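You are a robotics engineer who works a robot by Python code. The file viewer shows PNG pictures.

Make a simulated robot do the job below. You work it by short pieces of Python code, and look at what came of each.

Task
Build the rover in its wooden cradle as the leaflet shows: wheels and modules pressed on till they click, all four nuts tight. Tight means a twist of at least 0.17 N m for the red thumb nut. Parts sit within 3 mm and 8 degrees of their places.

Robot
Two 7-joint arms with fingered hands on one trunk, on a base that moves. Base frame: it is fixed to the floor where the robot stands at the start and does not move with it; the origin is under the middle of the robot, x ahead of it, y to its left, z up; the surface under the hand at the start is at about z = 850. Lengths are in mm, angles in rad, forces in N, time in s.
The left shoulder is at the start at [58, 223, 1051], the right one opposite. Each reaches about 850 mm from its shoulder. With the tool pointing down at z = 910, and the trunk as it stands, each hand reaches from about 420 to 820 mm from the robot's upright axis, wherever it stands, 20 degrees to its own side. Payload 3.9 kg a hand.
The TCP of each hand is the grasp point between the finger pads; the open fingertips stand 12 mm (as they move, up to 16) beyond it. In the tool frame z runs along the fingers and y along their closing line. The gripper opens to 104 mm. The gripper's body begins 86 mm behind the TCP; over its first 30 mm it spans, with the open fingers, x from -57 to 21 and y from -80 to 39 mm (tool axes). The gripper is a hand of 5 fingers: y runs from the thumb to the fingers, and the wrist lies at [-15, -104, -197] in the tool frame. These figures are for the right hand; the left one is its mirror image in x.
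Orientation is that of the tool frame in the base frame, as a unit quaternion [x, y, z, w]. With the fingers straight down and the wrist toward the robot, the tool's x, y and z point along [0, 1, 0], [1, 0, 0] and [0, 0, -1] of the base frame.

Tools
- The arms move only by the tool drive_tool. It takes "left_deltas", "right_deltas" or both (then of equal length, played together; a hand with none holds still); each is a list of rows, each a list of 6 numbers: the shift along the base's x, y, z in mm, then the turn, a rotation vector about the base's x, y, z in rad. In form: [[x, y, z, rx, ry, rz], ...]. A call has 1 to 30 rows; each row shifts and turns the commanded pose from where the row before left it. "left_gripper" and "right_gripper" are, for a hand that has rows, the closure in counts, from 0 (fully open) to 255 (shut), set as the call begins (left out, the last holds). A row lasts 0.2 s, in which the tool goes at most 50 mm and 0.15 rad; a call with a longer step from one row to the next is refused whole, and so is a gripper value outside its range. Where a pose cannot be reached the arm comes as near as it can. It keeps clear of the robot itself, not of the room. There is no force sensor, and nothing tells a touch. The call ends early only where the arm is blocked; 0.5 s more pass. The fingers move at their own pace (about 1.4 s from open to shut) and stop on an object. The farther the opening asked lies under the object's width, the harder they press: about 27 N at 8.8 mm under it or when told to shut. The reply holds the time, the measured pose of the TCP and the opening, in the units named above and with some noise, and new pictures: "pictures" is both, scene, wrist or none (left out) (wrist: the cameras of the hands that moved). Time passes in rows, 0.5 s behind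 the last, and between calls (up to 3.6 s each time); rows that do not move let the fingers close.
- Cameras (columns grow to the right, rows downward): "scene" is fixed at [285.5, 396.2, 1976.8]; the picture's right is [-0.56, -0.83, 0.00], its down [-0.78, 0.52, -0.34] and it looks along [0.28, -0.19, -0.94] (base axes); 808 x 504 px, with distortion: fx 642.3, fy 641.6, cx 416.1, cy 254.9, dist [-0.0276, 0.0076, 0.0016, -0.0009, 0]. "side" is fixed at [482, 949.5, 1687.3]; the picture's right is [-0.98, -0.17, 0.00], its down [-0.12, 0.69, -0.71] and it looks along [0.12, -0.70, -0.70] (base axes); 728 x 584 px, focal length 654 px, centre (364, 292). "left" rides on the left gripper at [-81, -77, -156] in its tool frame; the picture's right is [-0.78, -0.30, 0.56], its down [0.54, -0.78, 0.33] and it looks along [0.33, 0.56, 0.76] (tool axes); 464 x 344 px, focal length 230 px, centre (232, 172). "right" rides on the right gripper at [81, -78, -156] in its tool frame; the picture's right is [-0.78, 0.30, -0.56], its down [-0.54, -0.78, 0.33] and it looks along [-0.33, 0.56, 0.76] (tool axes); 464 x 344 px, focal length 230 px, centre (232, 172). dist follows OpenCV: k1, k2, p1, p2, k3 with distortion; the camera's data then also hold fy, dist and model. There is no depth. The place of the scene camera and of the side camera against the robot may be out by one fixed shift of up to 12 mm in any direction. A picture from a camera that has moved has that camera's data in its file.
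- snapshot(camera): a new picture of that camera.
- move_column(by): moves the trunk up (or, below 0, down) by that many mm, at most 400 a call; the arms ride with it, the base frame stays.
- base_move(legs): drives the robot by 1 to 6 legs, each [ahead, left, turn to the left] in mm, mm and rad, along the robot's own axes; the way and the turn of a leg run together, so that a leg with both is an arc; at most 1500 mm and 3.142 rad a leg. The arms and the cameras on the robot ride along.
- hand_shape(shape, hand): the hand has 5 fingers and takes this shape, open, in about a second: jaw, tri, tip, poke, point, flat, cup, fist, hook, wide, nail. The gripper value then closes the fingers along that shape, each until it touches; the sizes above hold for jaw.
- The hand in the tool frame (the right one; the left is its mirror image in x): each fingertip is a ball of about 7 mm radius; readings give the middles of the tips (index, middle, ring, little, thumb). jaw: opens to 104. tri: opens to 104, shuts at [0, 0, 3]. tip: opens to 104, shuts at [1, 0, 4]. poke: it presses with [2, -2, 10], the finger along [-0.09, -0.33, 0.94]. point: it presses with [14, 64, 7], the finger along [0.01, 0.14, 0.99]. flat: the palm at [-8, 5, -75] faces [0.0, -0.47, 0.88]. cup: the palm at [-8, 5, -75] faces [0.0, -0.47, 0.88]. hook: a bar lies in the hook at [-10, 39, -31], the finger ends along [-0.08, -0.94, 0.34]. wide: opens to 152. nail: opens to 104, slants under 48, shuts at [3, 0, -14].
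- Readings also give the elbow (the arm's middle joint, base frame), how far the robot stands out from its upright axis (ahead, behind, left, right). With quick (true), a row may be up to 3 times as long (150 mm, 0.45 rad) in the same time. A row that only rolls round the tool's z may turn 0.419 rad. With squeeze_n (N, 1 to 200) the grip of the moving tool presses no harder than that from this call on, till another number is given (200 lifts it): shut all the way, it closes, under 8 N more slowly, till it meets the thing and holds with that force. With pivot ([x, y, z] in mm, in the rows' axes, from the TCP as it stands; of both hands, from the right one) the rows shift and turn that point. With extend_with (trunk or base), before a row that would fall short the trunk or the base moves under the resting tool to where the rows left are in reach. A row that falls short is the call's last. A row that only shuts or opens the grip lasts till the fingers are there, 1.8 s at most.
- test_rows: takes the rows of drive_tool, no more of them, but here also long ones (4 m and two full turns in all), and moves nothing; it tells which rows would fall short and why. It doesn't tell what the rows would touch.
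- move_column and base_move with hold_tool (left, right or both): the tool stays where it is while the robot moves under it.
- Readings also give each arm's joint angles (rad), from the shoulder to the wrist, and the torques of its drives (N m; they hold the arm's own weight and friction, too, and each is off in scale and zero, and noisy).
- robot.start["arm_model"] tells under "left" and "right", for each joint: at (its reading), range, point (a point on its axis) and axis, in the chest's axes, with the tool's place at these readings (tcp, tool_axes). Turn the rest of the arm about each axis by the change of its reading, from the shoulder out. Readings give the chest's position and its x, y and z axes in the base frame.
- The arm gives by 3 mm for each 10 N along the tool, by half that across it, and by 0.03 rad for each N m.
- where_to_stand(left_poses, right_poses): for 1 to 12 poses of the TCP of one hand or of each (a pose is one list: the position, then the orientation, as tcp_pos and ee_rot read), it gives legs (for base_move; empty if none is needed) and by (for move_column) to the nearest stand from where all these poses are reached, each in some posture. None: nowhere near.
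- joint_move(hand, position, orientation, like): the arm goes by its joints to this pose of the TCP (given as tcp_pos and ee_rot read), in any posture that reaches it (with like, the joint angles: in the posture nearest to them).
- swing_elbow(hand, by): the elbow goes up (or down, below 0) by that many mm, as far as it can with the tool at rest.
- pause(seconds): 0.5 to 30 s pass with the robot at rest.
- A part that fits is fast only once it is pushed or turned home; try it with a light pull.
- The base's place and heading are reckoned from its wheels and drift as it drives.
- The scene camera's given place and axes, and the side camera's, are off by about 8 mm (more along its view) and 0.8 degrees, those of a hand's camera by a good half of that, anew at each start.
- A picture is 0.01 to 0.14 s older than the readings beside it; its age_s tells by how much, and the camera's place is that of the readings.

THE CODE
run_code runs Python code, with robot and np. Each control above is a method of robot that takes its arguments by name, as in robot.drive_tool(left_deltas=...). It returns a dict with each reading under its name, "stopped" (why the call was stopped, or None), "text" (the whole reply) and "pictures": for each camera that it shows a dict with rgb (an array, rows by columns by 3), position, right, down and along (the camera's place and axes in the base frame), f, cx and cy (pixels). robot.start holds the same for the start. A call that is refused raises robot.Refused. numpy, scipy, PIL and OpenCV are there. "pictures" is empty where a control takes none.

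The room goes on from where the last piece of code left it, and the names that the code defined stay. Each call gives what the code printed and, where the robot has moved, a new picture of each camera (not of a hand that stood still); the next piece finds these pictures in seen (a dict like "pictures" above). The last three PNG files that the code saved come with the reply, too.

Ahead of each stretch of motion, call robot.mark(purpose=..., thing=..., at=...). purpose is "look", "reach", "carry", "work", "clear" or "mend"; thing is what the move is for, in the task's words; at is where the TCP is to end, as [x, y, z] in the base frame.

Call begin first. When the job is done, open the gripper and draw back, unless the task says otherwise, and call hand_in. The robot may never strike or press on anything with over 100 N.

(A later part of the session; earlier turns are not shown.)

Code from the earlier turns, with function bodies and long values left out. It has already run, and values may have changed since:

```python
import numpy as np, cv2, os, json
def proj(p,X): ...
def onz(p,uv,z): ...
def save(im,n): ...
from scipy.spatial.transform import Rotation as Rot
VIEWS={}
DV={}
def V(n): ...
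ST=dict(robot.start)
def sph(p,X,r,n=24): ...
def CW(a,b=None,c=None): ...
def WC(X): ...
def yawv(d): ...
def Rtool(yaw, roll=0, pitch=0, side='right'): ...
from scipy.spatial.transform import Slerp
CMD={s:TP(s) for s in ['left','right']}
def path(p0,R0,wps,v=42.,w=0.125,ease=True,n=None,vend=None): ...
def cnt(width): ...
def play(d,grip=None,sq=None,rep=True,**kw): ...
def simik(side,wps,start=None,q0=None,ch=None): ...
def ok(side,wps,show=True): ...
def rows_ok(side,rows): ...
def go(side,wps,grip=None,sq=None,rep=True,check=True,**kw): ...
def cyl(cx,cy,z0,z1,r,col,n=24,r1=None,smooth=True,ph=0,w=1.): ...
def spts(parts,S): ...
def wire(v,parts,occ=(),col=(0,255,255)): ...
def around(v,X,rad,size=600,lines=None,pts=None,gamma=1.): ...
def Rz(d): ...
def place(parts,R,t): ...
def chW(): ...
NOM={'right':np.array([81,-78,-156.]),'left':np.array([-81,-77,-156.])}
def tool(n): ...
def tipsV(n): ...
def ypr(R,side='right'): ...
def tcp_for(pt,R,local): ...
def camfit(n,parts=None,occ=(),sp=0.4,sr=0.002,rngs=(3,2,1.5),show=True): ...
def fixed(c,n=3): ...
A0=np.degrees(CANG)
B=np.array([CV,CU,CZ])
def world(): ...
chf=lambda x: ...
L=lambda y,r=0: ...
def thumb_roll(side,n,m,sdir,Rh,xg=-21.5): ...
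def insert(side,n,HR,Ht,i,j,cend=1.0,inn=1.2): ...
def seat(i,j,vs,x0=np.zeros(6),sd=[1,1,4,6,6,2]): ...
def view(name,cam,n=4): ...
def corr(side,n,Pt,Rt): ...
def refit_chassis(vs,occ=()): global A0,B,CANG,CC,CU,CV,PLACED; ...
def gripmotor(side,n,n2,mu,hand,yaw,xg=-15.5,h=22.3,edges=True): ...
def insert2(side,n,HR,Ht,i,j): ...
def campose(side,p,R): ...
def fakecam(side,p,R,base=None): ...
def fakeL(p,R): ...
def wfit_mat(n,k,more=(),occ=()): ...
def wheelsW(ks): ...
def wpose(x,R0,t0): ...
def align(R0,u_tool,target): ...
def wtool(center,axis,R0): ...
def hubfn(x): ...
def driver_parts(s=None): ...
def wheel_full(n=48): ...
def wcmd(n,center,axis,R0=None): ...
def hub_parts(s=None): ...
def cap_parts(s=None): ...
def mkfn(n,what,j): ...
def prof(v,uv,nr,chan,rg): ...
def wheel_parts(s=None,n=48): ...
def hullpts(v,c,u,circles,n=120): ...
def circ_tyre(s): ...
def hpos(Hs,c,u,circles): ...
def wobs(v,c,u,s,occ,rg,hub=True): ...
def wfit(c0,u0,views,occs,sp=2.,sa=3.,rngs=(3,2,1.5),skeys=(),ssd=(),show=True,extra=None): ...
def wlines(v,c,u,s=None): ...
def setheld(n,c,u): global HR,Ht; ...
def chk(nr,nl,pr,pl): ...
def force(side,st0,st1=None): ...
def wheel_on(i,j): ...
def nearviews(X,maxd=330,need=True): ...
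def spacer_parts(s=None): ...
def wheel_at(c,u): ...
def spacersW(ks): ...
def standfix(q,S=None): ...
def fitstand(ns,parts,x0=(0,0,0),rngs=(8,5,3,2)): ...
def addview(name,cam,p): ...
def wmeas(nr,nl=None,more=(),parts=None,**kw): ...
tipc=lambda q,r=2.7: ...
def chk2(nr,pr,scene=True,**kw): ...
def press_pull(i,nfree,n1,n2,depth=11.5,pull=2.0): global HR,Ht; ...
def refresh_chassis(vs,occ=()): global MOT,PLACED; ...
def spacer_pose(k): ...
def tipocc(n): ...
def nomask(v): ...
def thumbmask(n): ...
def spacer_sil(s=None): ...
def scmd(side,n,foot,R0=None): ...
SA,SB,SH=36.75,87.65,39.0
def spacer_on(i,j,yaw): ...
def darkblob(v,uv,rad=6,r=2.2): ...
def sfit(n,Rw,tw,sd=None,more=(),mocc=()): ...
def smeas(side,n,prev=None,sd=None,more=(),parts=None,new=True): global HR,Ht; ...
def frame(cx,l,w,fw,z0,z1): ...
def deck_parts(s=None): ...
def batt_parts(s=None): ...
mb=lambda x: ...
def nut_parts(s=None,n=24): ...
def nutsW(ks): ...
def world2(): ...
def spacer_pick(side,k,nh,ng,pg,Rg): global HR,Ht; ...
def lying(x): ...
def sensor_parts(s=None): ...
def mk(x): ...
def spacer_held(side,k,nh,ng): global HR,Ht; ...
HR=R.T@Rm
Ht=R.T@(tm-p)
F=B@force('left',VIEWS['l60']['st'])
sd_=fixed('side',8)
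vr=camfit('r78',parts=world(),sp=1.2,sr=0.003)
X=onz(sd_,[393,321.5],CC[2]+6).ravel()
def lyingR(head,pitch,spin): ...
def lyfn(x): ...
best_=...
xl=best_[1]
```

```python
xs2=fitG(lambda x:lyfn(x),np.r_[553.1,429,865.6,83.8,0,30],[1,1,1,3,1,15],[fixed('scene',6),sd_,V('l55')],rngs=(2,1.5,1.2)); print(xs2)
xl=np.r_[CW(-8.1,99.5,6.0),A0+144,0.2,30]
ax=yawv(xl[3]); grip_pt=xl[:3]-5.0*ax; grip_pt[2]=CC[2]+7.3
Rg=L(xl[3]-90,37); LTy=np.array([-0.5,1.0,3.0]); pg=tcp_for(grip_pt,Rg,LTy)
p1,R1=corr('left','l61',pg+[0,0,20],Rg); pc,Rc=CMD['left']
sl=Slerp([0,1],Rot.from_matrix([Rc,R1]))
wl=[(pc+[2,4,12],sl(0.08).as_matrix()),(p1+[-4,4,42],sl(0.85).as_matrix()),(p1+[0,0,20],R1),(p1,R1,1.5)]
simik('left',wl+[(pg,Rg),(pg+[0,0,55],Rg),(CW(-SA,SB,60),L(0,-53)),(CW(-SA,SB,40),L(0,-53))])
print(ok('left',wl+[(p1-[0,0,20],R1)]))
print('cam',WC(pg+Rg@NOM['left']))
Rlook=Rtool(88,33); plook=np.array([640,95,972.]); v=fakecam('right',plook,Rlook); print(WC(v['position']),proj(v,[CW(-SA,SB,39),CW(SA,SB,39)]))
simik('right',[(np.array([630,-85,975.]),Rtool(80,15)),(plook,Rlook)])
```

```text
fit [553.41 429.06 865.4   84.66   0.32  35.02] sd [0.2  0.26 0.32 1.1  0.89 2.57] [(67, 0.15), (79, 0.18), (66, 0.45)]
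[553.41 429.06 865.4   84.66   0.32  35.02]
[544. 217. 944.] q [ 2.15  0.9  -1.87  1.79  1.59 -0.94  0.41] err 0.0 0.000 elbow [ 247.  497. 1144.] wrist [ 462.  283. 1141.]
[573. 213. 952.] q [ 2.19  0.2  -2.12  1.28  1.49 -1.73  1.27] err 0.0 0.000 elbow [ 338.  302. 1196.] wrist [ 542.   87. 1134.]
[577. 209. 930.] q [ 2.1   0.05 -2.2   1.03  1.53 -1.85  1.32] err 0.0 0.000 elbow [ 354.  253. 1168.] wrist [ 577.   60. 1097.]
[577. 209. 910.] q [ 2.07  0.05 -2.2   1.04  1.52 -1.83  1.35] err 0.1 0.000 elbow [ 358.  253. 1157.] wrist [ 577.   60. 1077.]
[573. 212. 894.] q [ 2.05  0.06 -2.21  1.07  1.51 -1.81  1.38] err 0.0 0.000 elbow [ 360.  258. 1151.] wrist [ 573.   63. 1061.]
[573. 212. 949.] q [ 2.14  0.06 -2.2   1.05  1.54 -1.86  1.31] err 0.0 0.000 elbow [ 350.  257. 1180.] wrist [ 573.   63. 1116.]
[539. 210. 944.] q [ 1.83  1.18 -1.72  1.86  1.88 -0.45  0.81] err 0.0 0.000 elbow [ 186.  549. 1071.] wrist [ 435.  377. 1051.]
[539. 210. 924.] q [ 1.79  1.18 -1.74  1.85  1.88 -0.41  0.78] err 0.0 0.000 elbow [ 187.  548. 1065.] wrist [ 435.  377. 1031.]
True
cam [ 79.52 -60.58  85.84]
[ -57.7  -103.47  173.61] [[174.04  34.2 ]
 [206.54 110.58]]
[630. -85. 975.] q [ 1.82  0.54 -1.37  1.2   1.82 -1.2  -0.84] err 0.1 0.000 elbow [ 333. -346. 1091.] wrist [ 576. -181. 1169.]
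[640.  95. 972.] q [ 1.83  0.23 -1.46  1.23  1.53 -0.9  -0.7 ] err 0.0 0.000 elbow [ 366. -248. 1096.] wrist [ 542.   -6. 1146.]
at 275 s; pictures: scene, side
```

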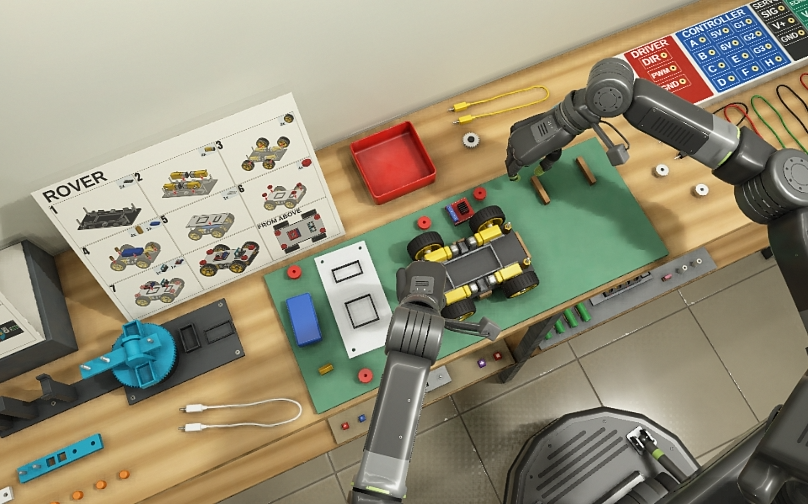

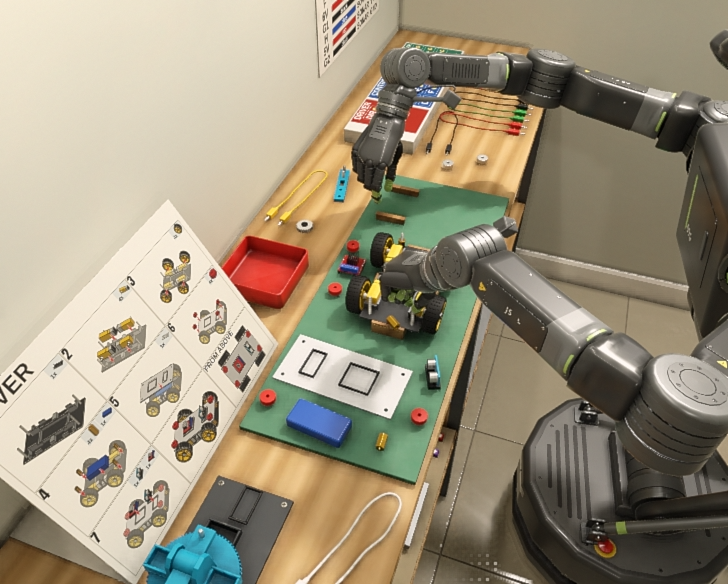

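```python
robot.mark(purpose='mend',thing='brass spacer',at=pg.round().tolist())
rl=path(*CMD['left'],wl)[0]; rr=path(*CMD['right'],[(np.array([630,-88,965.]),Rtool(80,12))],n=6)[0]
print(len(rl),rows_ok('left',rl),rows_ok('right',rr))
play({'left':rl,'right':rr},{'left':cnt(23)})
view('l62','left',n=6); DV['l62']=DV['l61'].copy(); v=camfit('l62',parts=world2(),occ=tipocc('l62'),sp=2,sr=0.004); print(tool('l62')[0]-pg,np.array(ST['left_fingertips'])[[0,4]],ST['left_width'])
sc=fixed('scene',6); sd_=fixed('side',6)
xl2=fitG(lyfn,xl,[1,1,.3,3,.5,5],[v,sd_,sc],masks=[thumbmask('l62'),None,None],rngs=(2,1.5,1.2)); print(WC(xl2[:3]),xl2[3]-A0)
T=tipsV('l62'); print(WC(T[[0,4]]))
save(np.hstack([around(v_,xl[:3]+[0,0,8],45,600,lines=wire(v_,lyfn(xl2))+[(sph(v_,t,7),(255,0,0)) for t in T[[0,4]]],gamma=.8) for v_ in(v,sd_,sc)]),'a.png')
```

```text
15 every row is in reach every row is in reach
left t=279.2 at [576.44 209.24 913.68] err [-0.4   0.21  3.58] rot err [-0.16  0.02 -0.07] read-cam [-1.84  1.16  1.22] w 20.5 stop None
right t=279.2 at [629.54 -87.51 966.55] err [-0.46  0.49  1.55] rot err [0.46 0.13 0.17] read-cam [-1.54  0.61 -0.15] w 28.4 stop None
camfit l62 1772 med 0.37 tool shift [-1.39 -1.24  1.66]
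[ 1.56 -1.68 21.18] [[  0.   16.1   3.9]
 [ -0.4 -18.5   2.5]] 20.5
fit [569.74 217.8  890.   132.42   0.24  27.37] sd [0.17 0.26 0.17 0.93 0.46 1.88] [(97, 0.27), (60, 0.35), (66, 0.21)]
[-7.86 99.93  5.84] 141.96834259702928
[[  5.86 107.93  28.02]
 [-13.53  79.26  29.  ]]
at 279 s; pictures: scene, right, left, side, a.png
```

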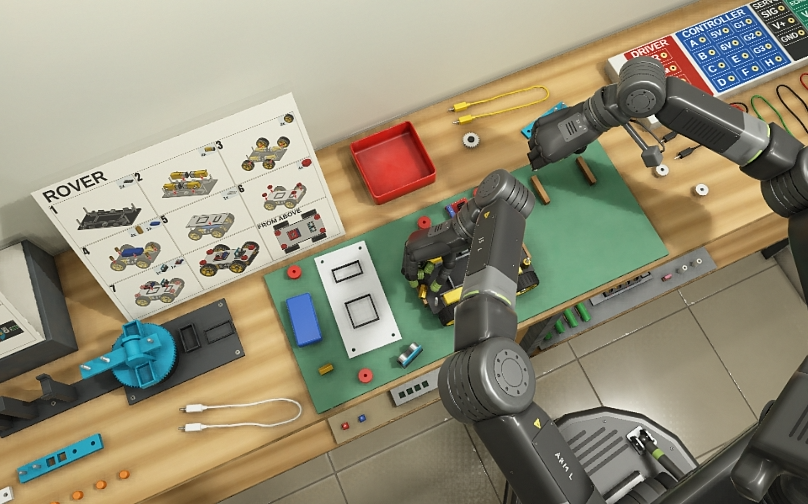

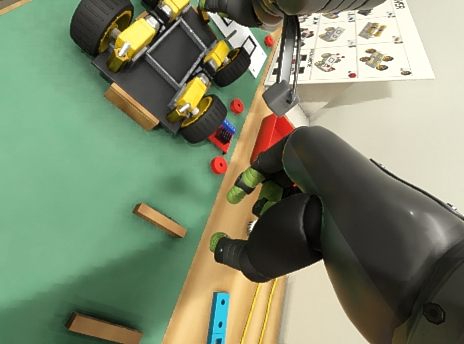

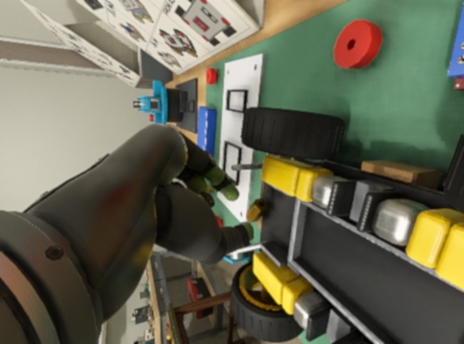

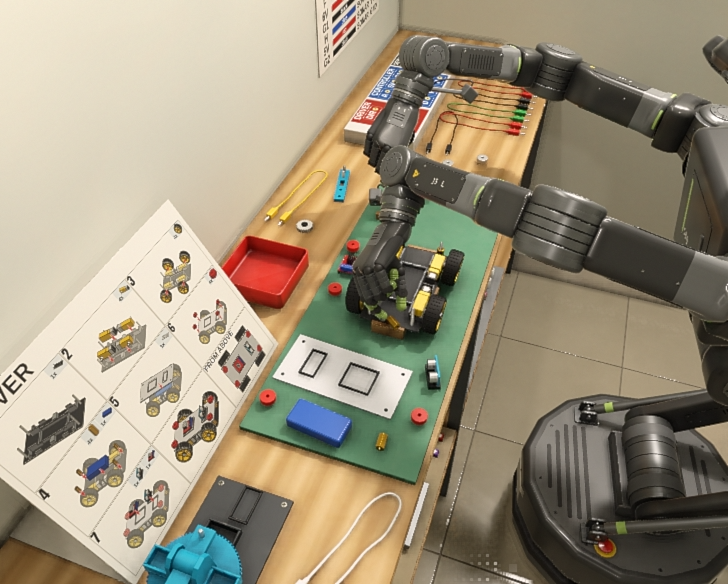

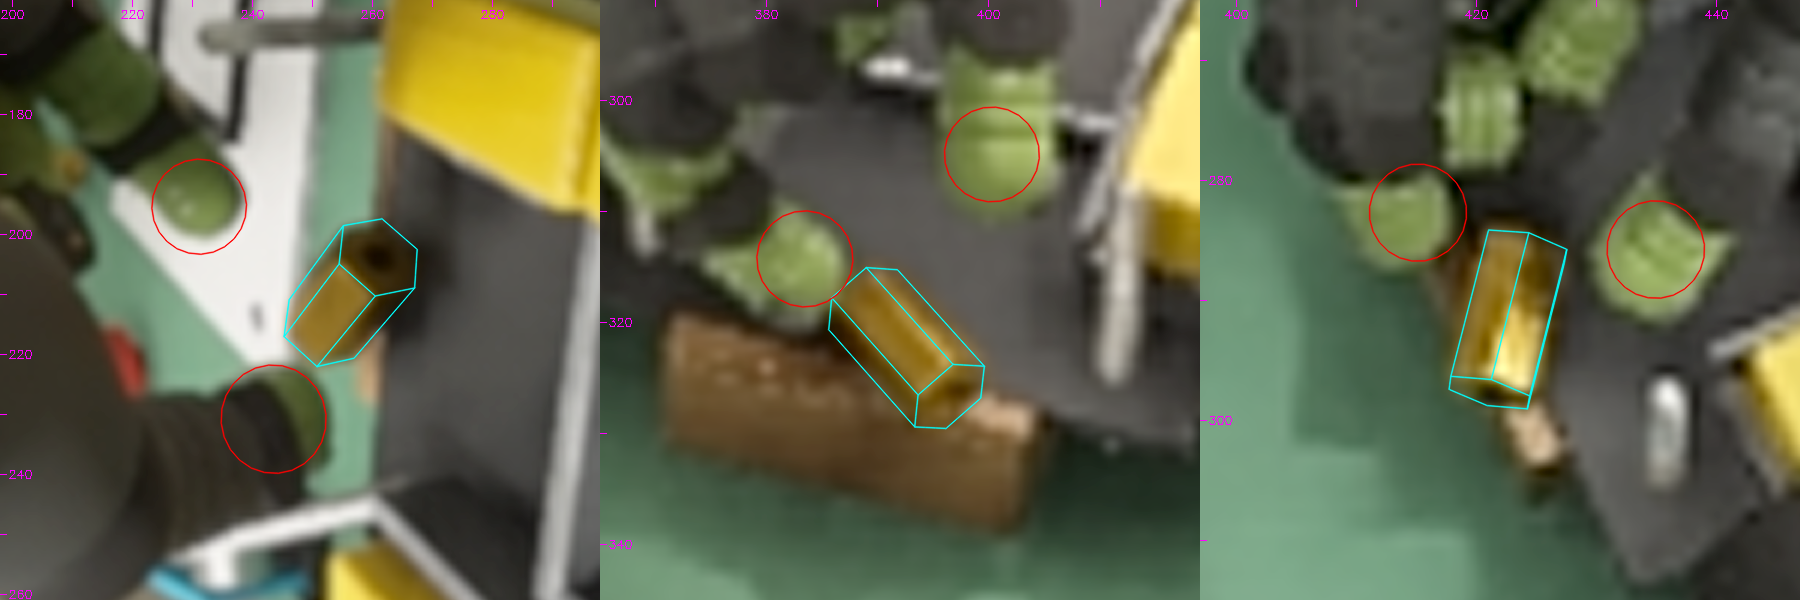

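```python
xl=np.r_[CW(-8.0,99.7,5.9),A0+142.8,0.2,28]; ax=yawv(xl[3])
def lying_grip(center,head,surf,roll,up=1.0):
    """head: direction toward the little-finger side; the pinch is 5 mm from the middle toward the hand"""
    R=L(head-90,roll); R=Rot.from_rotvec(np.radians(3)*yawv(head)).as_matrix()@R
    g=np.array(center)-np.sign(roll)*5.0*yawv(head); g[2]=surf+6+up
    return tcp_for(g,R,[-0.3,0.3,3.1]),R
pg,Rg=lying_grip(xl[:3],xl[3],CC[2],37,1.2); print('tips would be',WC(pg+np.array(ST['left_fingertips'])[[0,4]]@Rg.T))
p1,R1=corr('left','l62',pg,Rg)
go('left',[(p1+[0,0,8],R1,2),(p1,R1,2.5)],ease=False)
view('l63','left',n=6); DV['l63']=DV['l62'].copy(); v=camfit('l63',parts=world2(),occ=tipocc('l63')+lyfn(xl),sp=2,sr=0.004); print(tool('l63')[0]-pg,B@force('left',VIEWS['l62']['st']))
sc=fixed('scene',6); sd_=fixed('side',6); T=tipsV('l63'); print(WC(T[[0,4]]))
save(np.hstack([around(v_,xl[:3]+[0,0,4],32,600,lines=wire(v_,lyfn(xl))+[(sph(v_,t,r_),(255,0,0)) for t,r_ in zip(T[[0,4]],(5.7,8.2))],gamma=.8) for v_ in(v,sd_,sc)]),'a.png')
```

```text
tips would be [[  4.93 109.66   5.92]
 [-15.    81.47   8.6 ]]
left t=280.5 at [575.01 211.68 893.9 ] err [-1.06  0.45  5.11] rot err [-0.37 -0.07  0.13] read-cam [-1.61  0.42 -0.5 ] w 20.9 stop None
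camfit l63 1516 med 0.43 tool shift [-1.5  -1.71  0.91]
[-0.77 -0.23  0.78] [-0.25 -0.21 -3.13]
[[  4.2  109.3    6.65]
 [-17.7   81.77   9.93]]
at 281 s; pictures: scene, left, side, a.png
```

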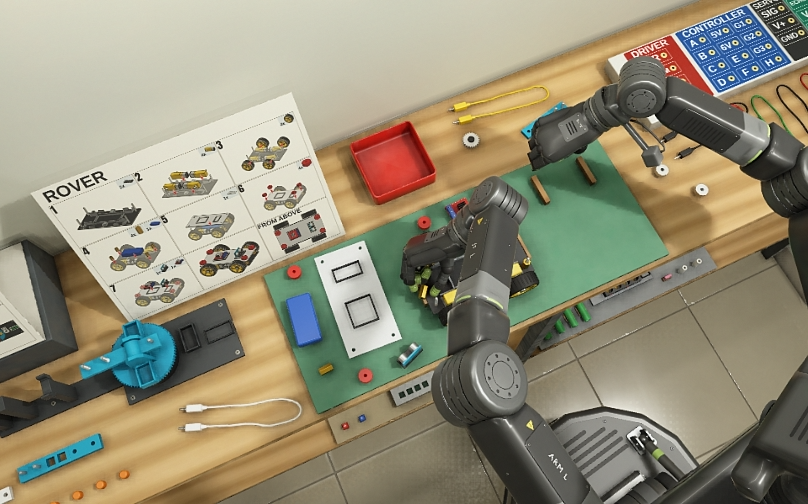

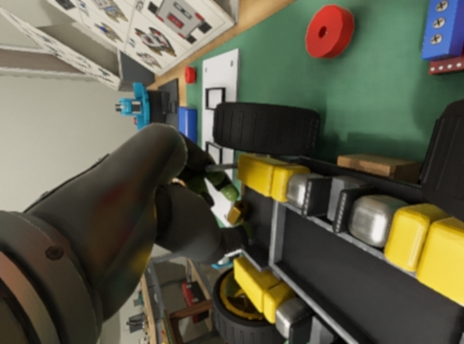

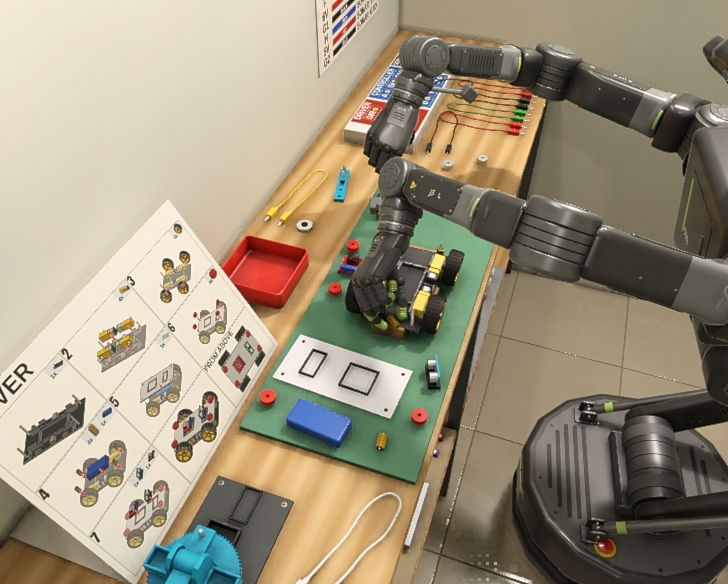

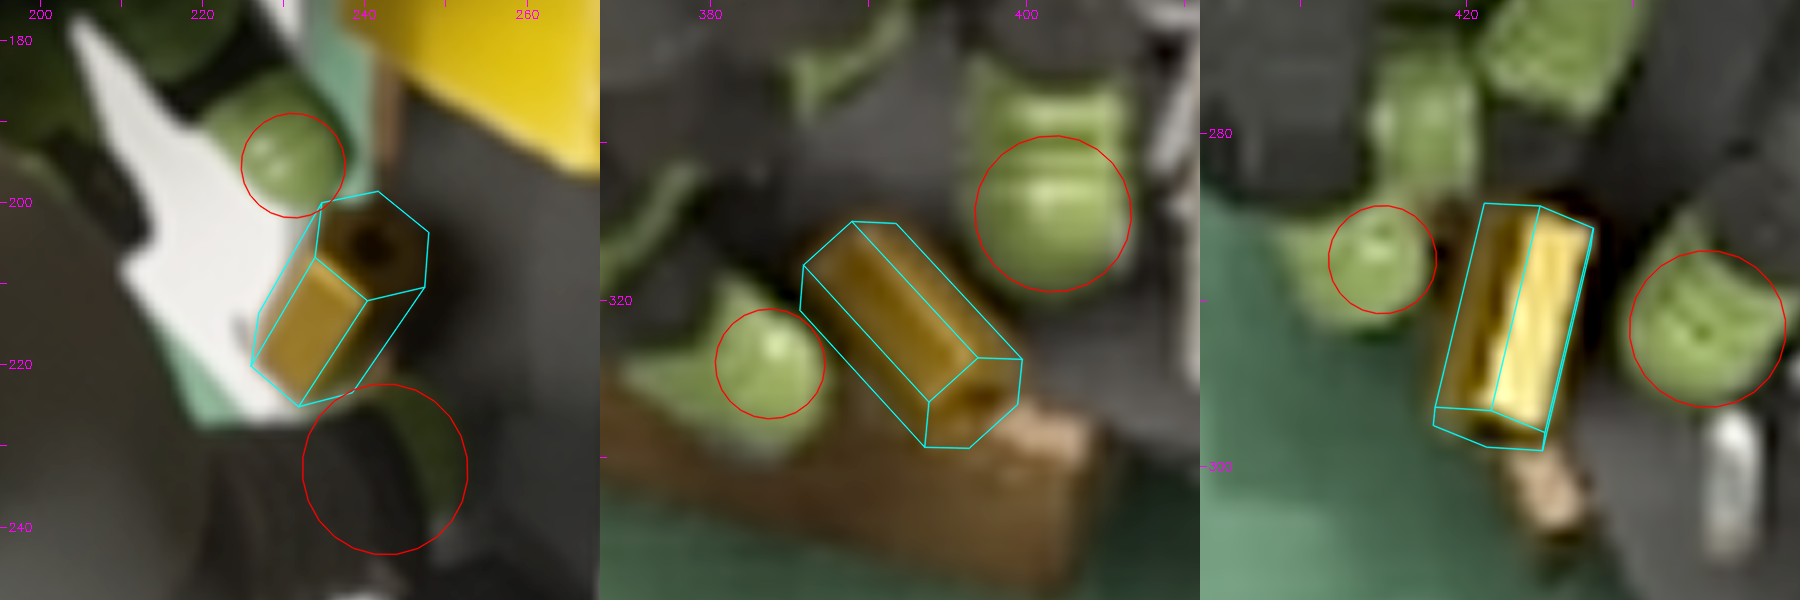

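```python
pc,Rc=CMD['left']
go('left',[(pc+[0,0,0.7]+0.8*ax,Rc,3)],grip=255,sq=7.5,ease=False)
print(ST['left_width'],np.array(ST['left_fingertips'])[[0,4]],B@force('left',VIEWS['l62']['st']))
view('l64','left',n=6); DV['l64']=DV['l63'].copy(); v=camfit('l64',parts=world2(),occ=tipocc('l64')+lyfn(xl),sp=2,sr=0.004)
sc=fixed('scene',6); sd_=fixed('side',6); T=tipsV('l64'); print(WC(T[[0,4]]))
def fingballs(n): T=tipsV(n); return [cyl(0,0,-6,6,6.5,(120,150,60),12,w=0).tf(np.eye(3),T[0]),cyl(0,0,-7,7,8.2,(120,150,60),12,w=0).tf(np.eye(3),T[4])]
xh=fitG(lyfn,xl,[2,2,1,5,3,15],[v,sd_,sc],occ=fingballs('l64'),masks=[thumbmask('l64'),None,None],rngs=(2.5,2,1.5,1.2)); print(WC(xh[:3]),xh[3]-A0)
save(np.hstack([around(v_,xl[:3]+[0,0,4],32,600,lines=wire(v_,lyfn(xh)),gamma=.8) for v_ in(v,sd_,sc)]),'a.png')
```

```text
left t=282.2 at [575.37 214.45 893.73] err [-0.15  2.63  4.24] rot err [-0.25 -0.17  0.02] read-cam [-1.97  0.25 -1.23] w 4.2 stop None
4.2 [[ -0.7  10.9   5.5]
 [  1.8 -10.6   1.9]] [-2.11 -3.89 -4.21]
camfit l64 1540 med 0.41 tool shift [-1.55 -2.48  1.37]
[[  0.66 107.37   5.56]
 [-12.03  90.32  11.03]]
fit [570.75 218.97 891.17 133.85  -1.54  17.72] sd [0.29 0.36 0.28 1.33 1.56 3.  ] [(47, 0.15), (52, 0.43), (50, 0.27)]
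[ -7.06 101.25   7.01] 143.40312913795535
at 282 s; pictures: scene, left, side, a.png
```

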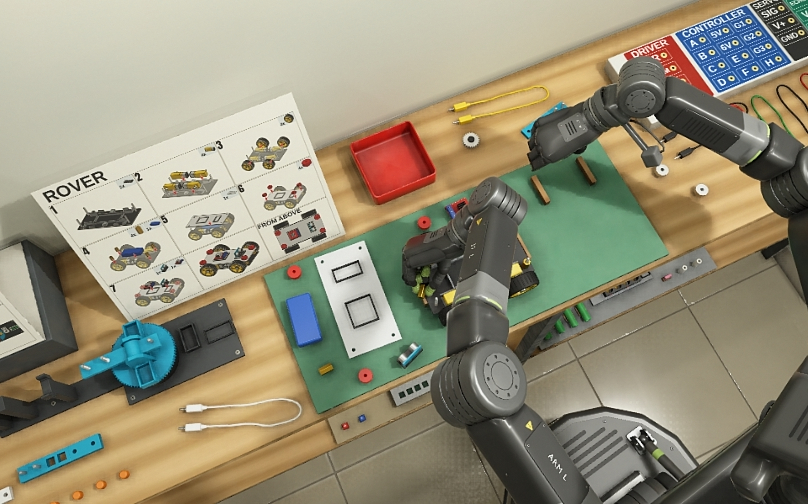

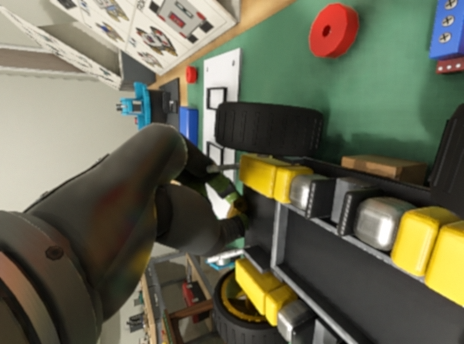

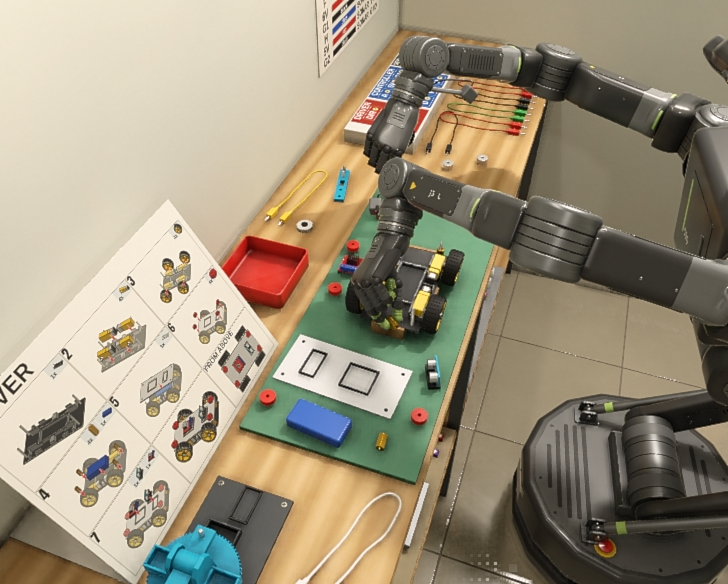

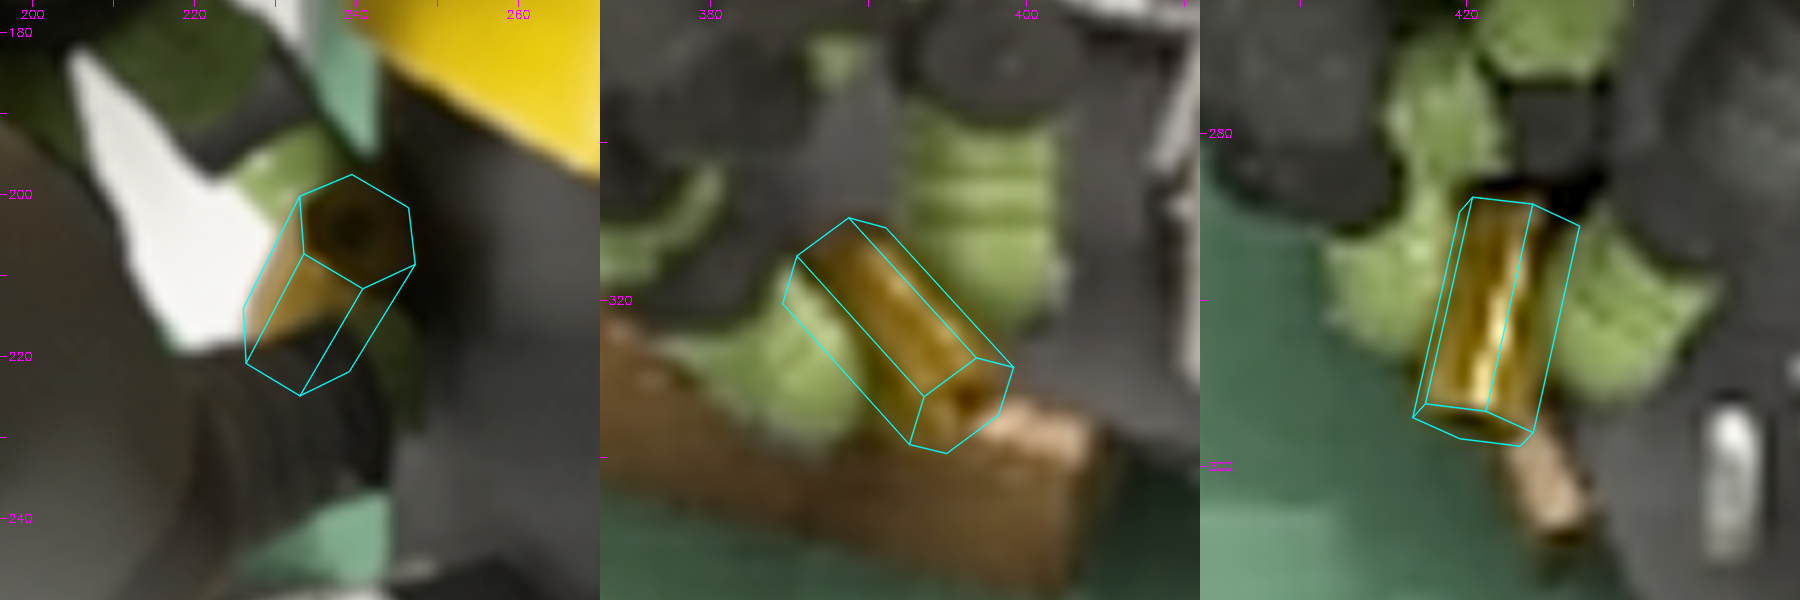

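```python
pc,Rc=CMD['left']
go('left',[(pc+[0,0.5,6],Rc,2),(pc+[0,0.5,26],Rc,2.5)],ease=False)
print(ST['left_width'],np.array(ST['left_fingertips'])[[0,4]],B@force('left',VIEWS['l62']['st']))
view('l65','left',n=6); DV['l65']=DV['l62'].copy(); v=camfit('l65',parts=world2(),occ=tipocc('l65'),sp=2,sr=0.004)
sc=fixed('scene',6); sd_=fixed('side',6); T=tipsV('l65'); print(WC(T[[0,4]]))
x0=xh.copy(); x0[:3]+=tool('l65')[0]-tool('l64')[0]
xg=fitG(lyfn,x0,[2,2,2,5,5,15],[v,sd_,sc],occ=fingballs('l65'),masks=[thumbmask('l65'),None,None],rngs=(2.5,2,1.5,1.2)); print(WC(xg[:3]),xg[3]-A0)
save(np.hstack([around(v_,x0[:3],32,600,lines=wire(v_,lyfn(xg)),gamma=.8) for v_ in(v,sd_,sc)]),'a.png')
```

```text
left t=283.7 at [573.51 212.89 917.81] err [-2.01  0.57  2.32] rot err [-0.3  -0.04  0.11] read-cam [-0.71  1.51  0.59] w 3.0 stop None
3.0 [[ -1.3   9.1   5.3]
 [  0.9 -12.3   2.9]] [-0.08 -0.79  0.14]
camfit l65 2025 med 0.37 tool shift [-0.56 -1.19  1.53]
[[ -0.75 105.12  29.68]
 [-13.81  88.43  34.06]]
fit [568.16 217.69 915.8  132.91  -2.34  11.22] sd [0.27 0.37 0.27 1.58 1.88 3.05] [(47, 0.24), (51, 0.19), (51, 0.19)]
[-9.4  99.55 31.65] 142.459027175645
at 284 s; pictures: scene, left, side, a.png
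```

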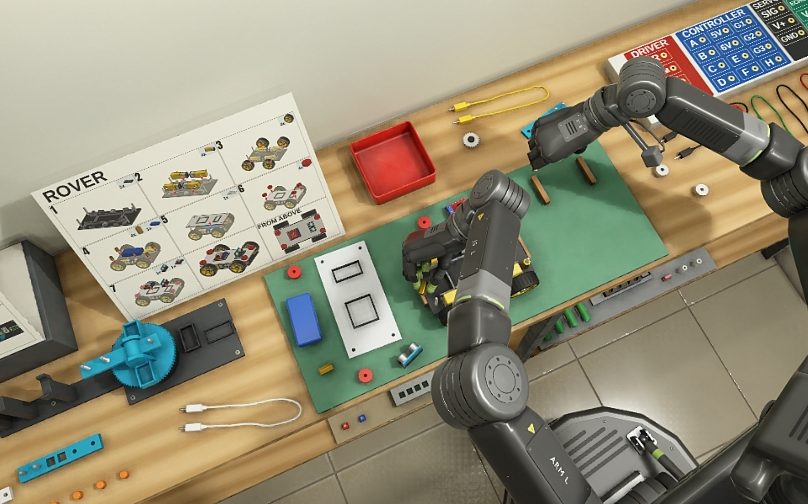

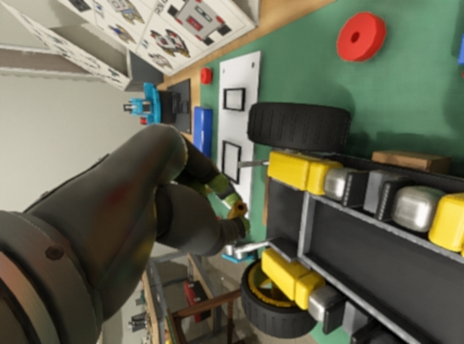

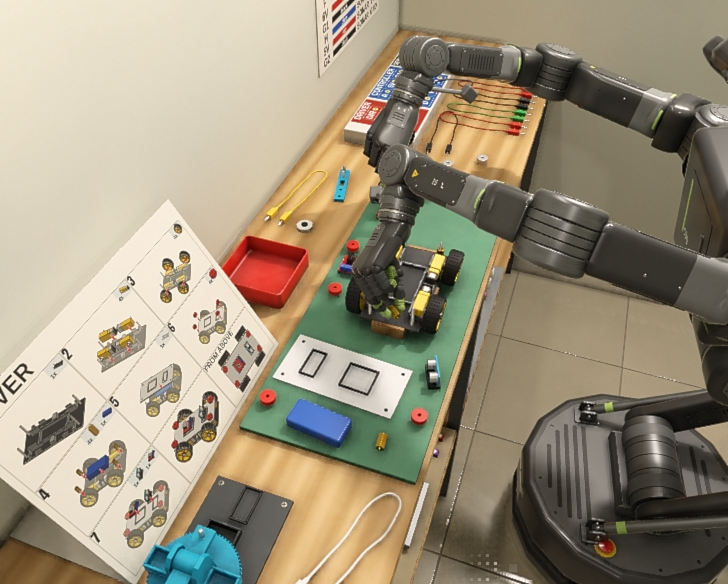

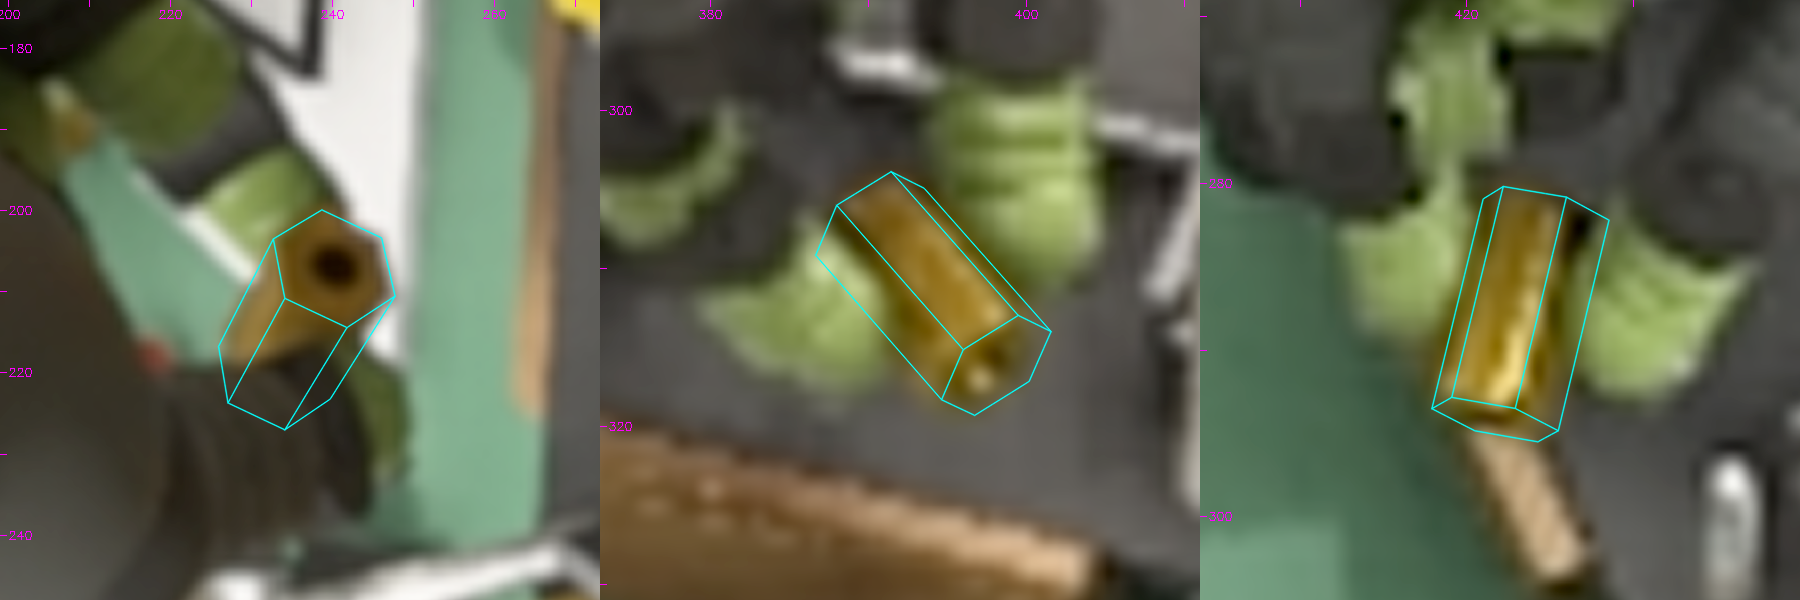

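```python
def held_from_lying(n,xg,foot_sign=1):
    global HR,Ht
    Rl_=lyingR(*xg[3:]); p,R=tool(n)
    Rm=Rl_@np.diag([1,-1,-1.]) if foot_sign>0 else Rl_; tm=xg[:3]-11.5*Rm[:,2]
    HR=R.T@Rm; Ht=R.T@(tm-p); print('in hand',Ht,HR[:,2])
held_from_lying('l65',xg)
ph,Rh=scmd('left','l65',CW(-SA,SB,SH+5),L(0,-53)); pc,Rc=CMD['left']; print(ypr(Rh))
sl=Slerp([0,1],Rot.from_matrix([Rc,Rh]))
robot.mark(purpose='carry',thing='brass spacer',at=(ph-[0,0,18]).round().tolist())
wl=[(pc+[0,2,22],sl(0.12).as_matrix()),(np.r_[0.5*(pc[:2]+ph[:2])+[0,6],ph[2]+16],sl(0.6).as_matrix()),(ph+[0,0,10],Rh),(ph,Rh,1.5)]
simik('left',wl)
go('left',wl,w=0.11)
print(ST['left_width'],np.array(ST['left_fingertips'])[[0,4]])
robot.mark(purpose='look',thing='brass spacer',at=plook.tolist())
go('right',[(np.array([636,10,976.]),Rtool(85,24)),(plook,Rlook)])
view('r79','right',n=6); vr=camfit('r79',parts=world(),sp=1.2,sr=0.003)
tm,Rm,v=smeas('left','l66','l61',sd=[1,1,1,3,3,5],more=[vr])
```

```text
in hand [11.34 -0.55 13.47] [-0.78 -0.01 -0.63]
[  0.18   0.31 -50.84]
[576. 214. 937.] q [ 2.16  0.25 -2.04  1.24  1.5  -1.76  1.33] err 0.0 0.000 elbow [ 344.  315. 1175.] wrist [ 556.  103. 1131.]
[559. 218. 958.] q [ 2.15  0.85 -1.8   1.74  1.49 -1.2   1.33] err 0.0 0.000 elbow [ 261.  483. 1141.] wrist [ 470.  265. 1157.]
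[543. 212. 952.] q [ 1.85  1.18 -1.66  1.85  1.83 -0.54  0.87] err 0.0 0.000 elbow [ 189.  546. 1066.] wrist [ 438.  374. 1065.]
[543. 212. 942.] q [ 1.83  1.18 -1.67  1.85  1.82 -0.52  0.86] err 0.0 0.000 elbow [ 189.  546. 1063.] wrist [ 438.  374. 1055.]
left t=288.4 at [540.5  212.03 944.16] err [-2.28  0.03  2.57] rot err [-0.2   0.09 -0.18] read-cam [-0.9   1.47  0.04] w 2.8 stop None
2.8 [[ -1.3   9.5   4.8]
 [  2.  -12.4   3.3]]
right t=290.7 at [639.25  97.25 972.38] err [-0.75  2.25  0.38] rot err [0.4  0.16 0.27] read-cam [ 0.75 -1.15  0.22] w 28.4 stop None
camfit r79 1857 med 0.36 tool shift [ 0.14 -0.76 -0.08]
camfit l66 1078 med 0.37 tool shift [-1.67  0.87  0.51]
fit [ 0.45  0.28  0.45  1.63 -4.43 -0.07] sd [0.11 0.15 0.12 0.92 0.64 2.74] [(77, 0.38), (96, 0.23)]
foot [-36.28  90.18  43.93] tilt [-4.19 -2.32] in hand [11.3   1.65 12.69] [-0.79 -0.09 -0.6 ] tool-cmd [-4.79  2.92  3.28]
at 291 s; pictures: scene, right, left, side, a.png
```

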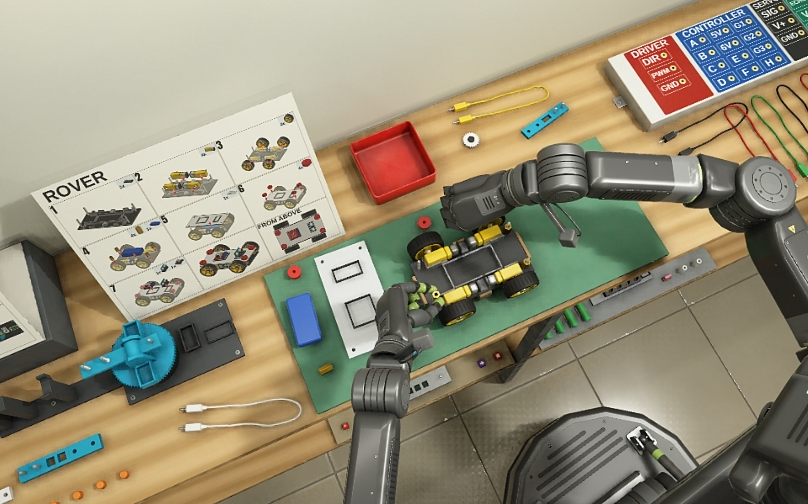

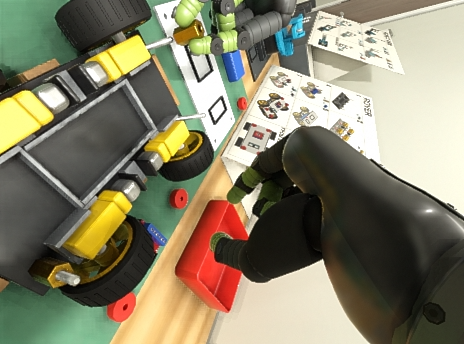

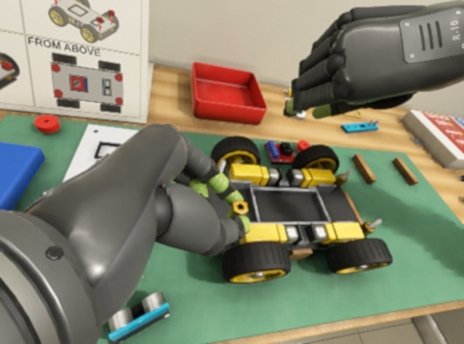

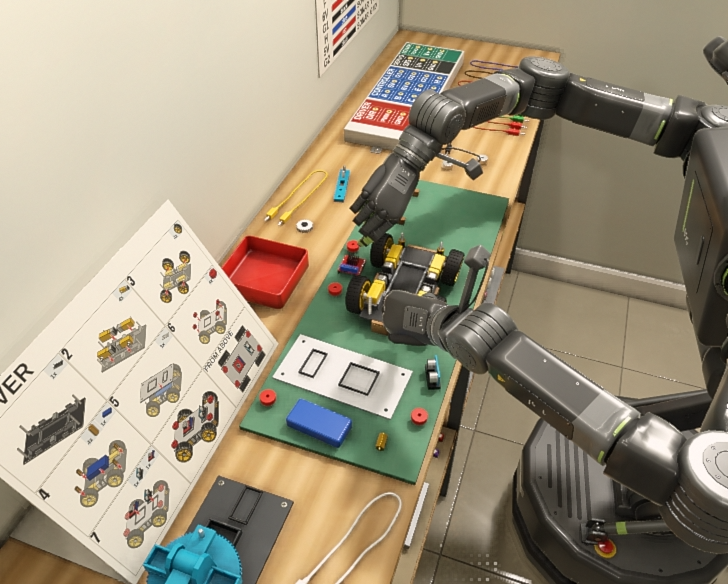

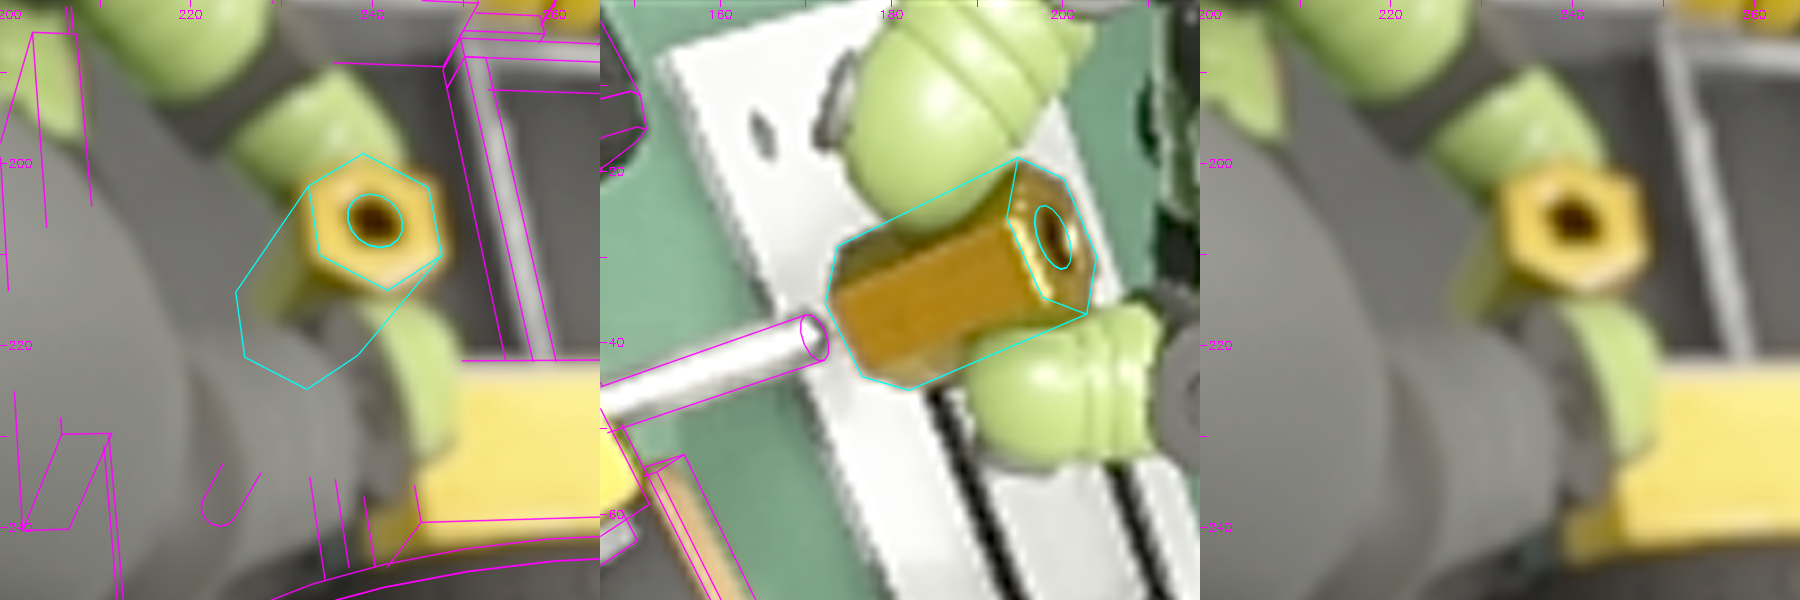

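```python
def chroma(v,g=1.0):
    im=v['rgb'].astype(np.float32); q=dict(v); c=np.clip(128+2.2*g*(im[...,0]-im[...,2])-60,0,255); d=np.clip(128+4*g*(im[...,0]-im[...,1]),0,255)
    q['rgb']=np.stack([c,np.clip(im.mean(2)*1.3,0,255),d],-1).astype(np.uint8); return q
v=view('l66b','left',n=14); DV['l66b']=DV['l66']; v=V('l66b'); sc=fixed('scene',10)
pp=place(spacer_sil(),Rm,tm)
save(np.hstack([around(chroma(v),tm+[0,0,10],18,600),around(chroma(v),tm+[0,0,10],18,600,lines=wire(v,pp)),around(sc,tm+[0,0,10],25,600,lines=wire(sc,pp)+wire(sc,chW(),pp,col=(255,0,255)))]),'a.png')
mid=tm+16*Rm[:,2]
def TT(x): D=Rot.from_rotvec(np.radians(x[3:])).as_matrix(); return D@Rm,mid+x[:3]-16*(D@Rm)[:,2]
fn=lambda x:place(spacer_sil(),*TT(x))
x=fitG(fn,np.zeros(6),[1,1,1,4,4,8],[chroma(v),vr],occ=fingballs('l66'),masks=[thumbmask('l66'),None],rngs=(2,1.5,1.2)); R2,t2=TT(x); print(WC(t2),np.degrees(B@R2[:,2])[:2])
save(np.hstack([around(chroma(v),tm+[0,0,10],18,600,lines=wire(v,fn(x))),around(vr,tm+[0,0,6],22,600,lines=wire(vr,fn(x)))]),'b.png')
```

```text
fit [ 0.01 -0.08  0.09 -0.19  0.12 -1.39] sd [0.11 0.16 0.12 0.96 0.68 3.07] [(76, 0.46), (95, 0.23)]
[-36.27  90.02  44.02] [-4.16 -2.01]
at 291 s; pictures: a.png, b.png
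```

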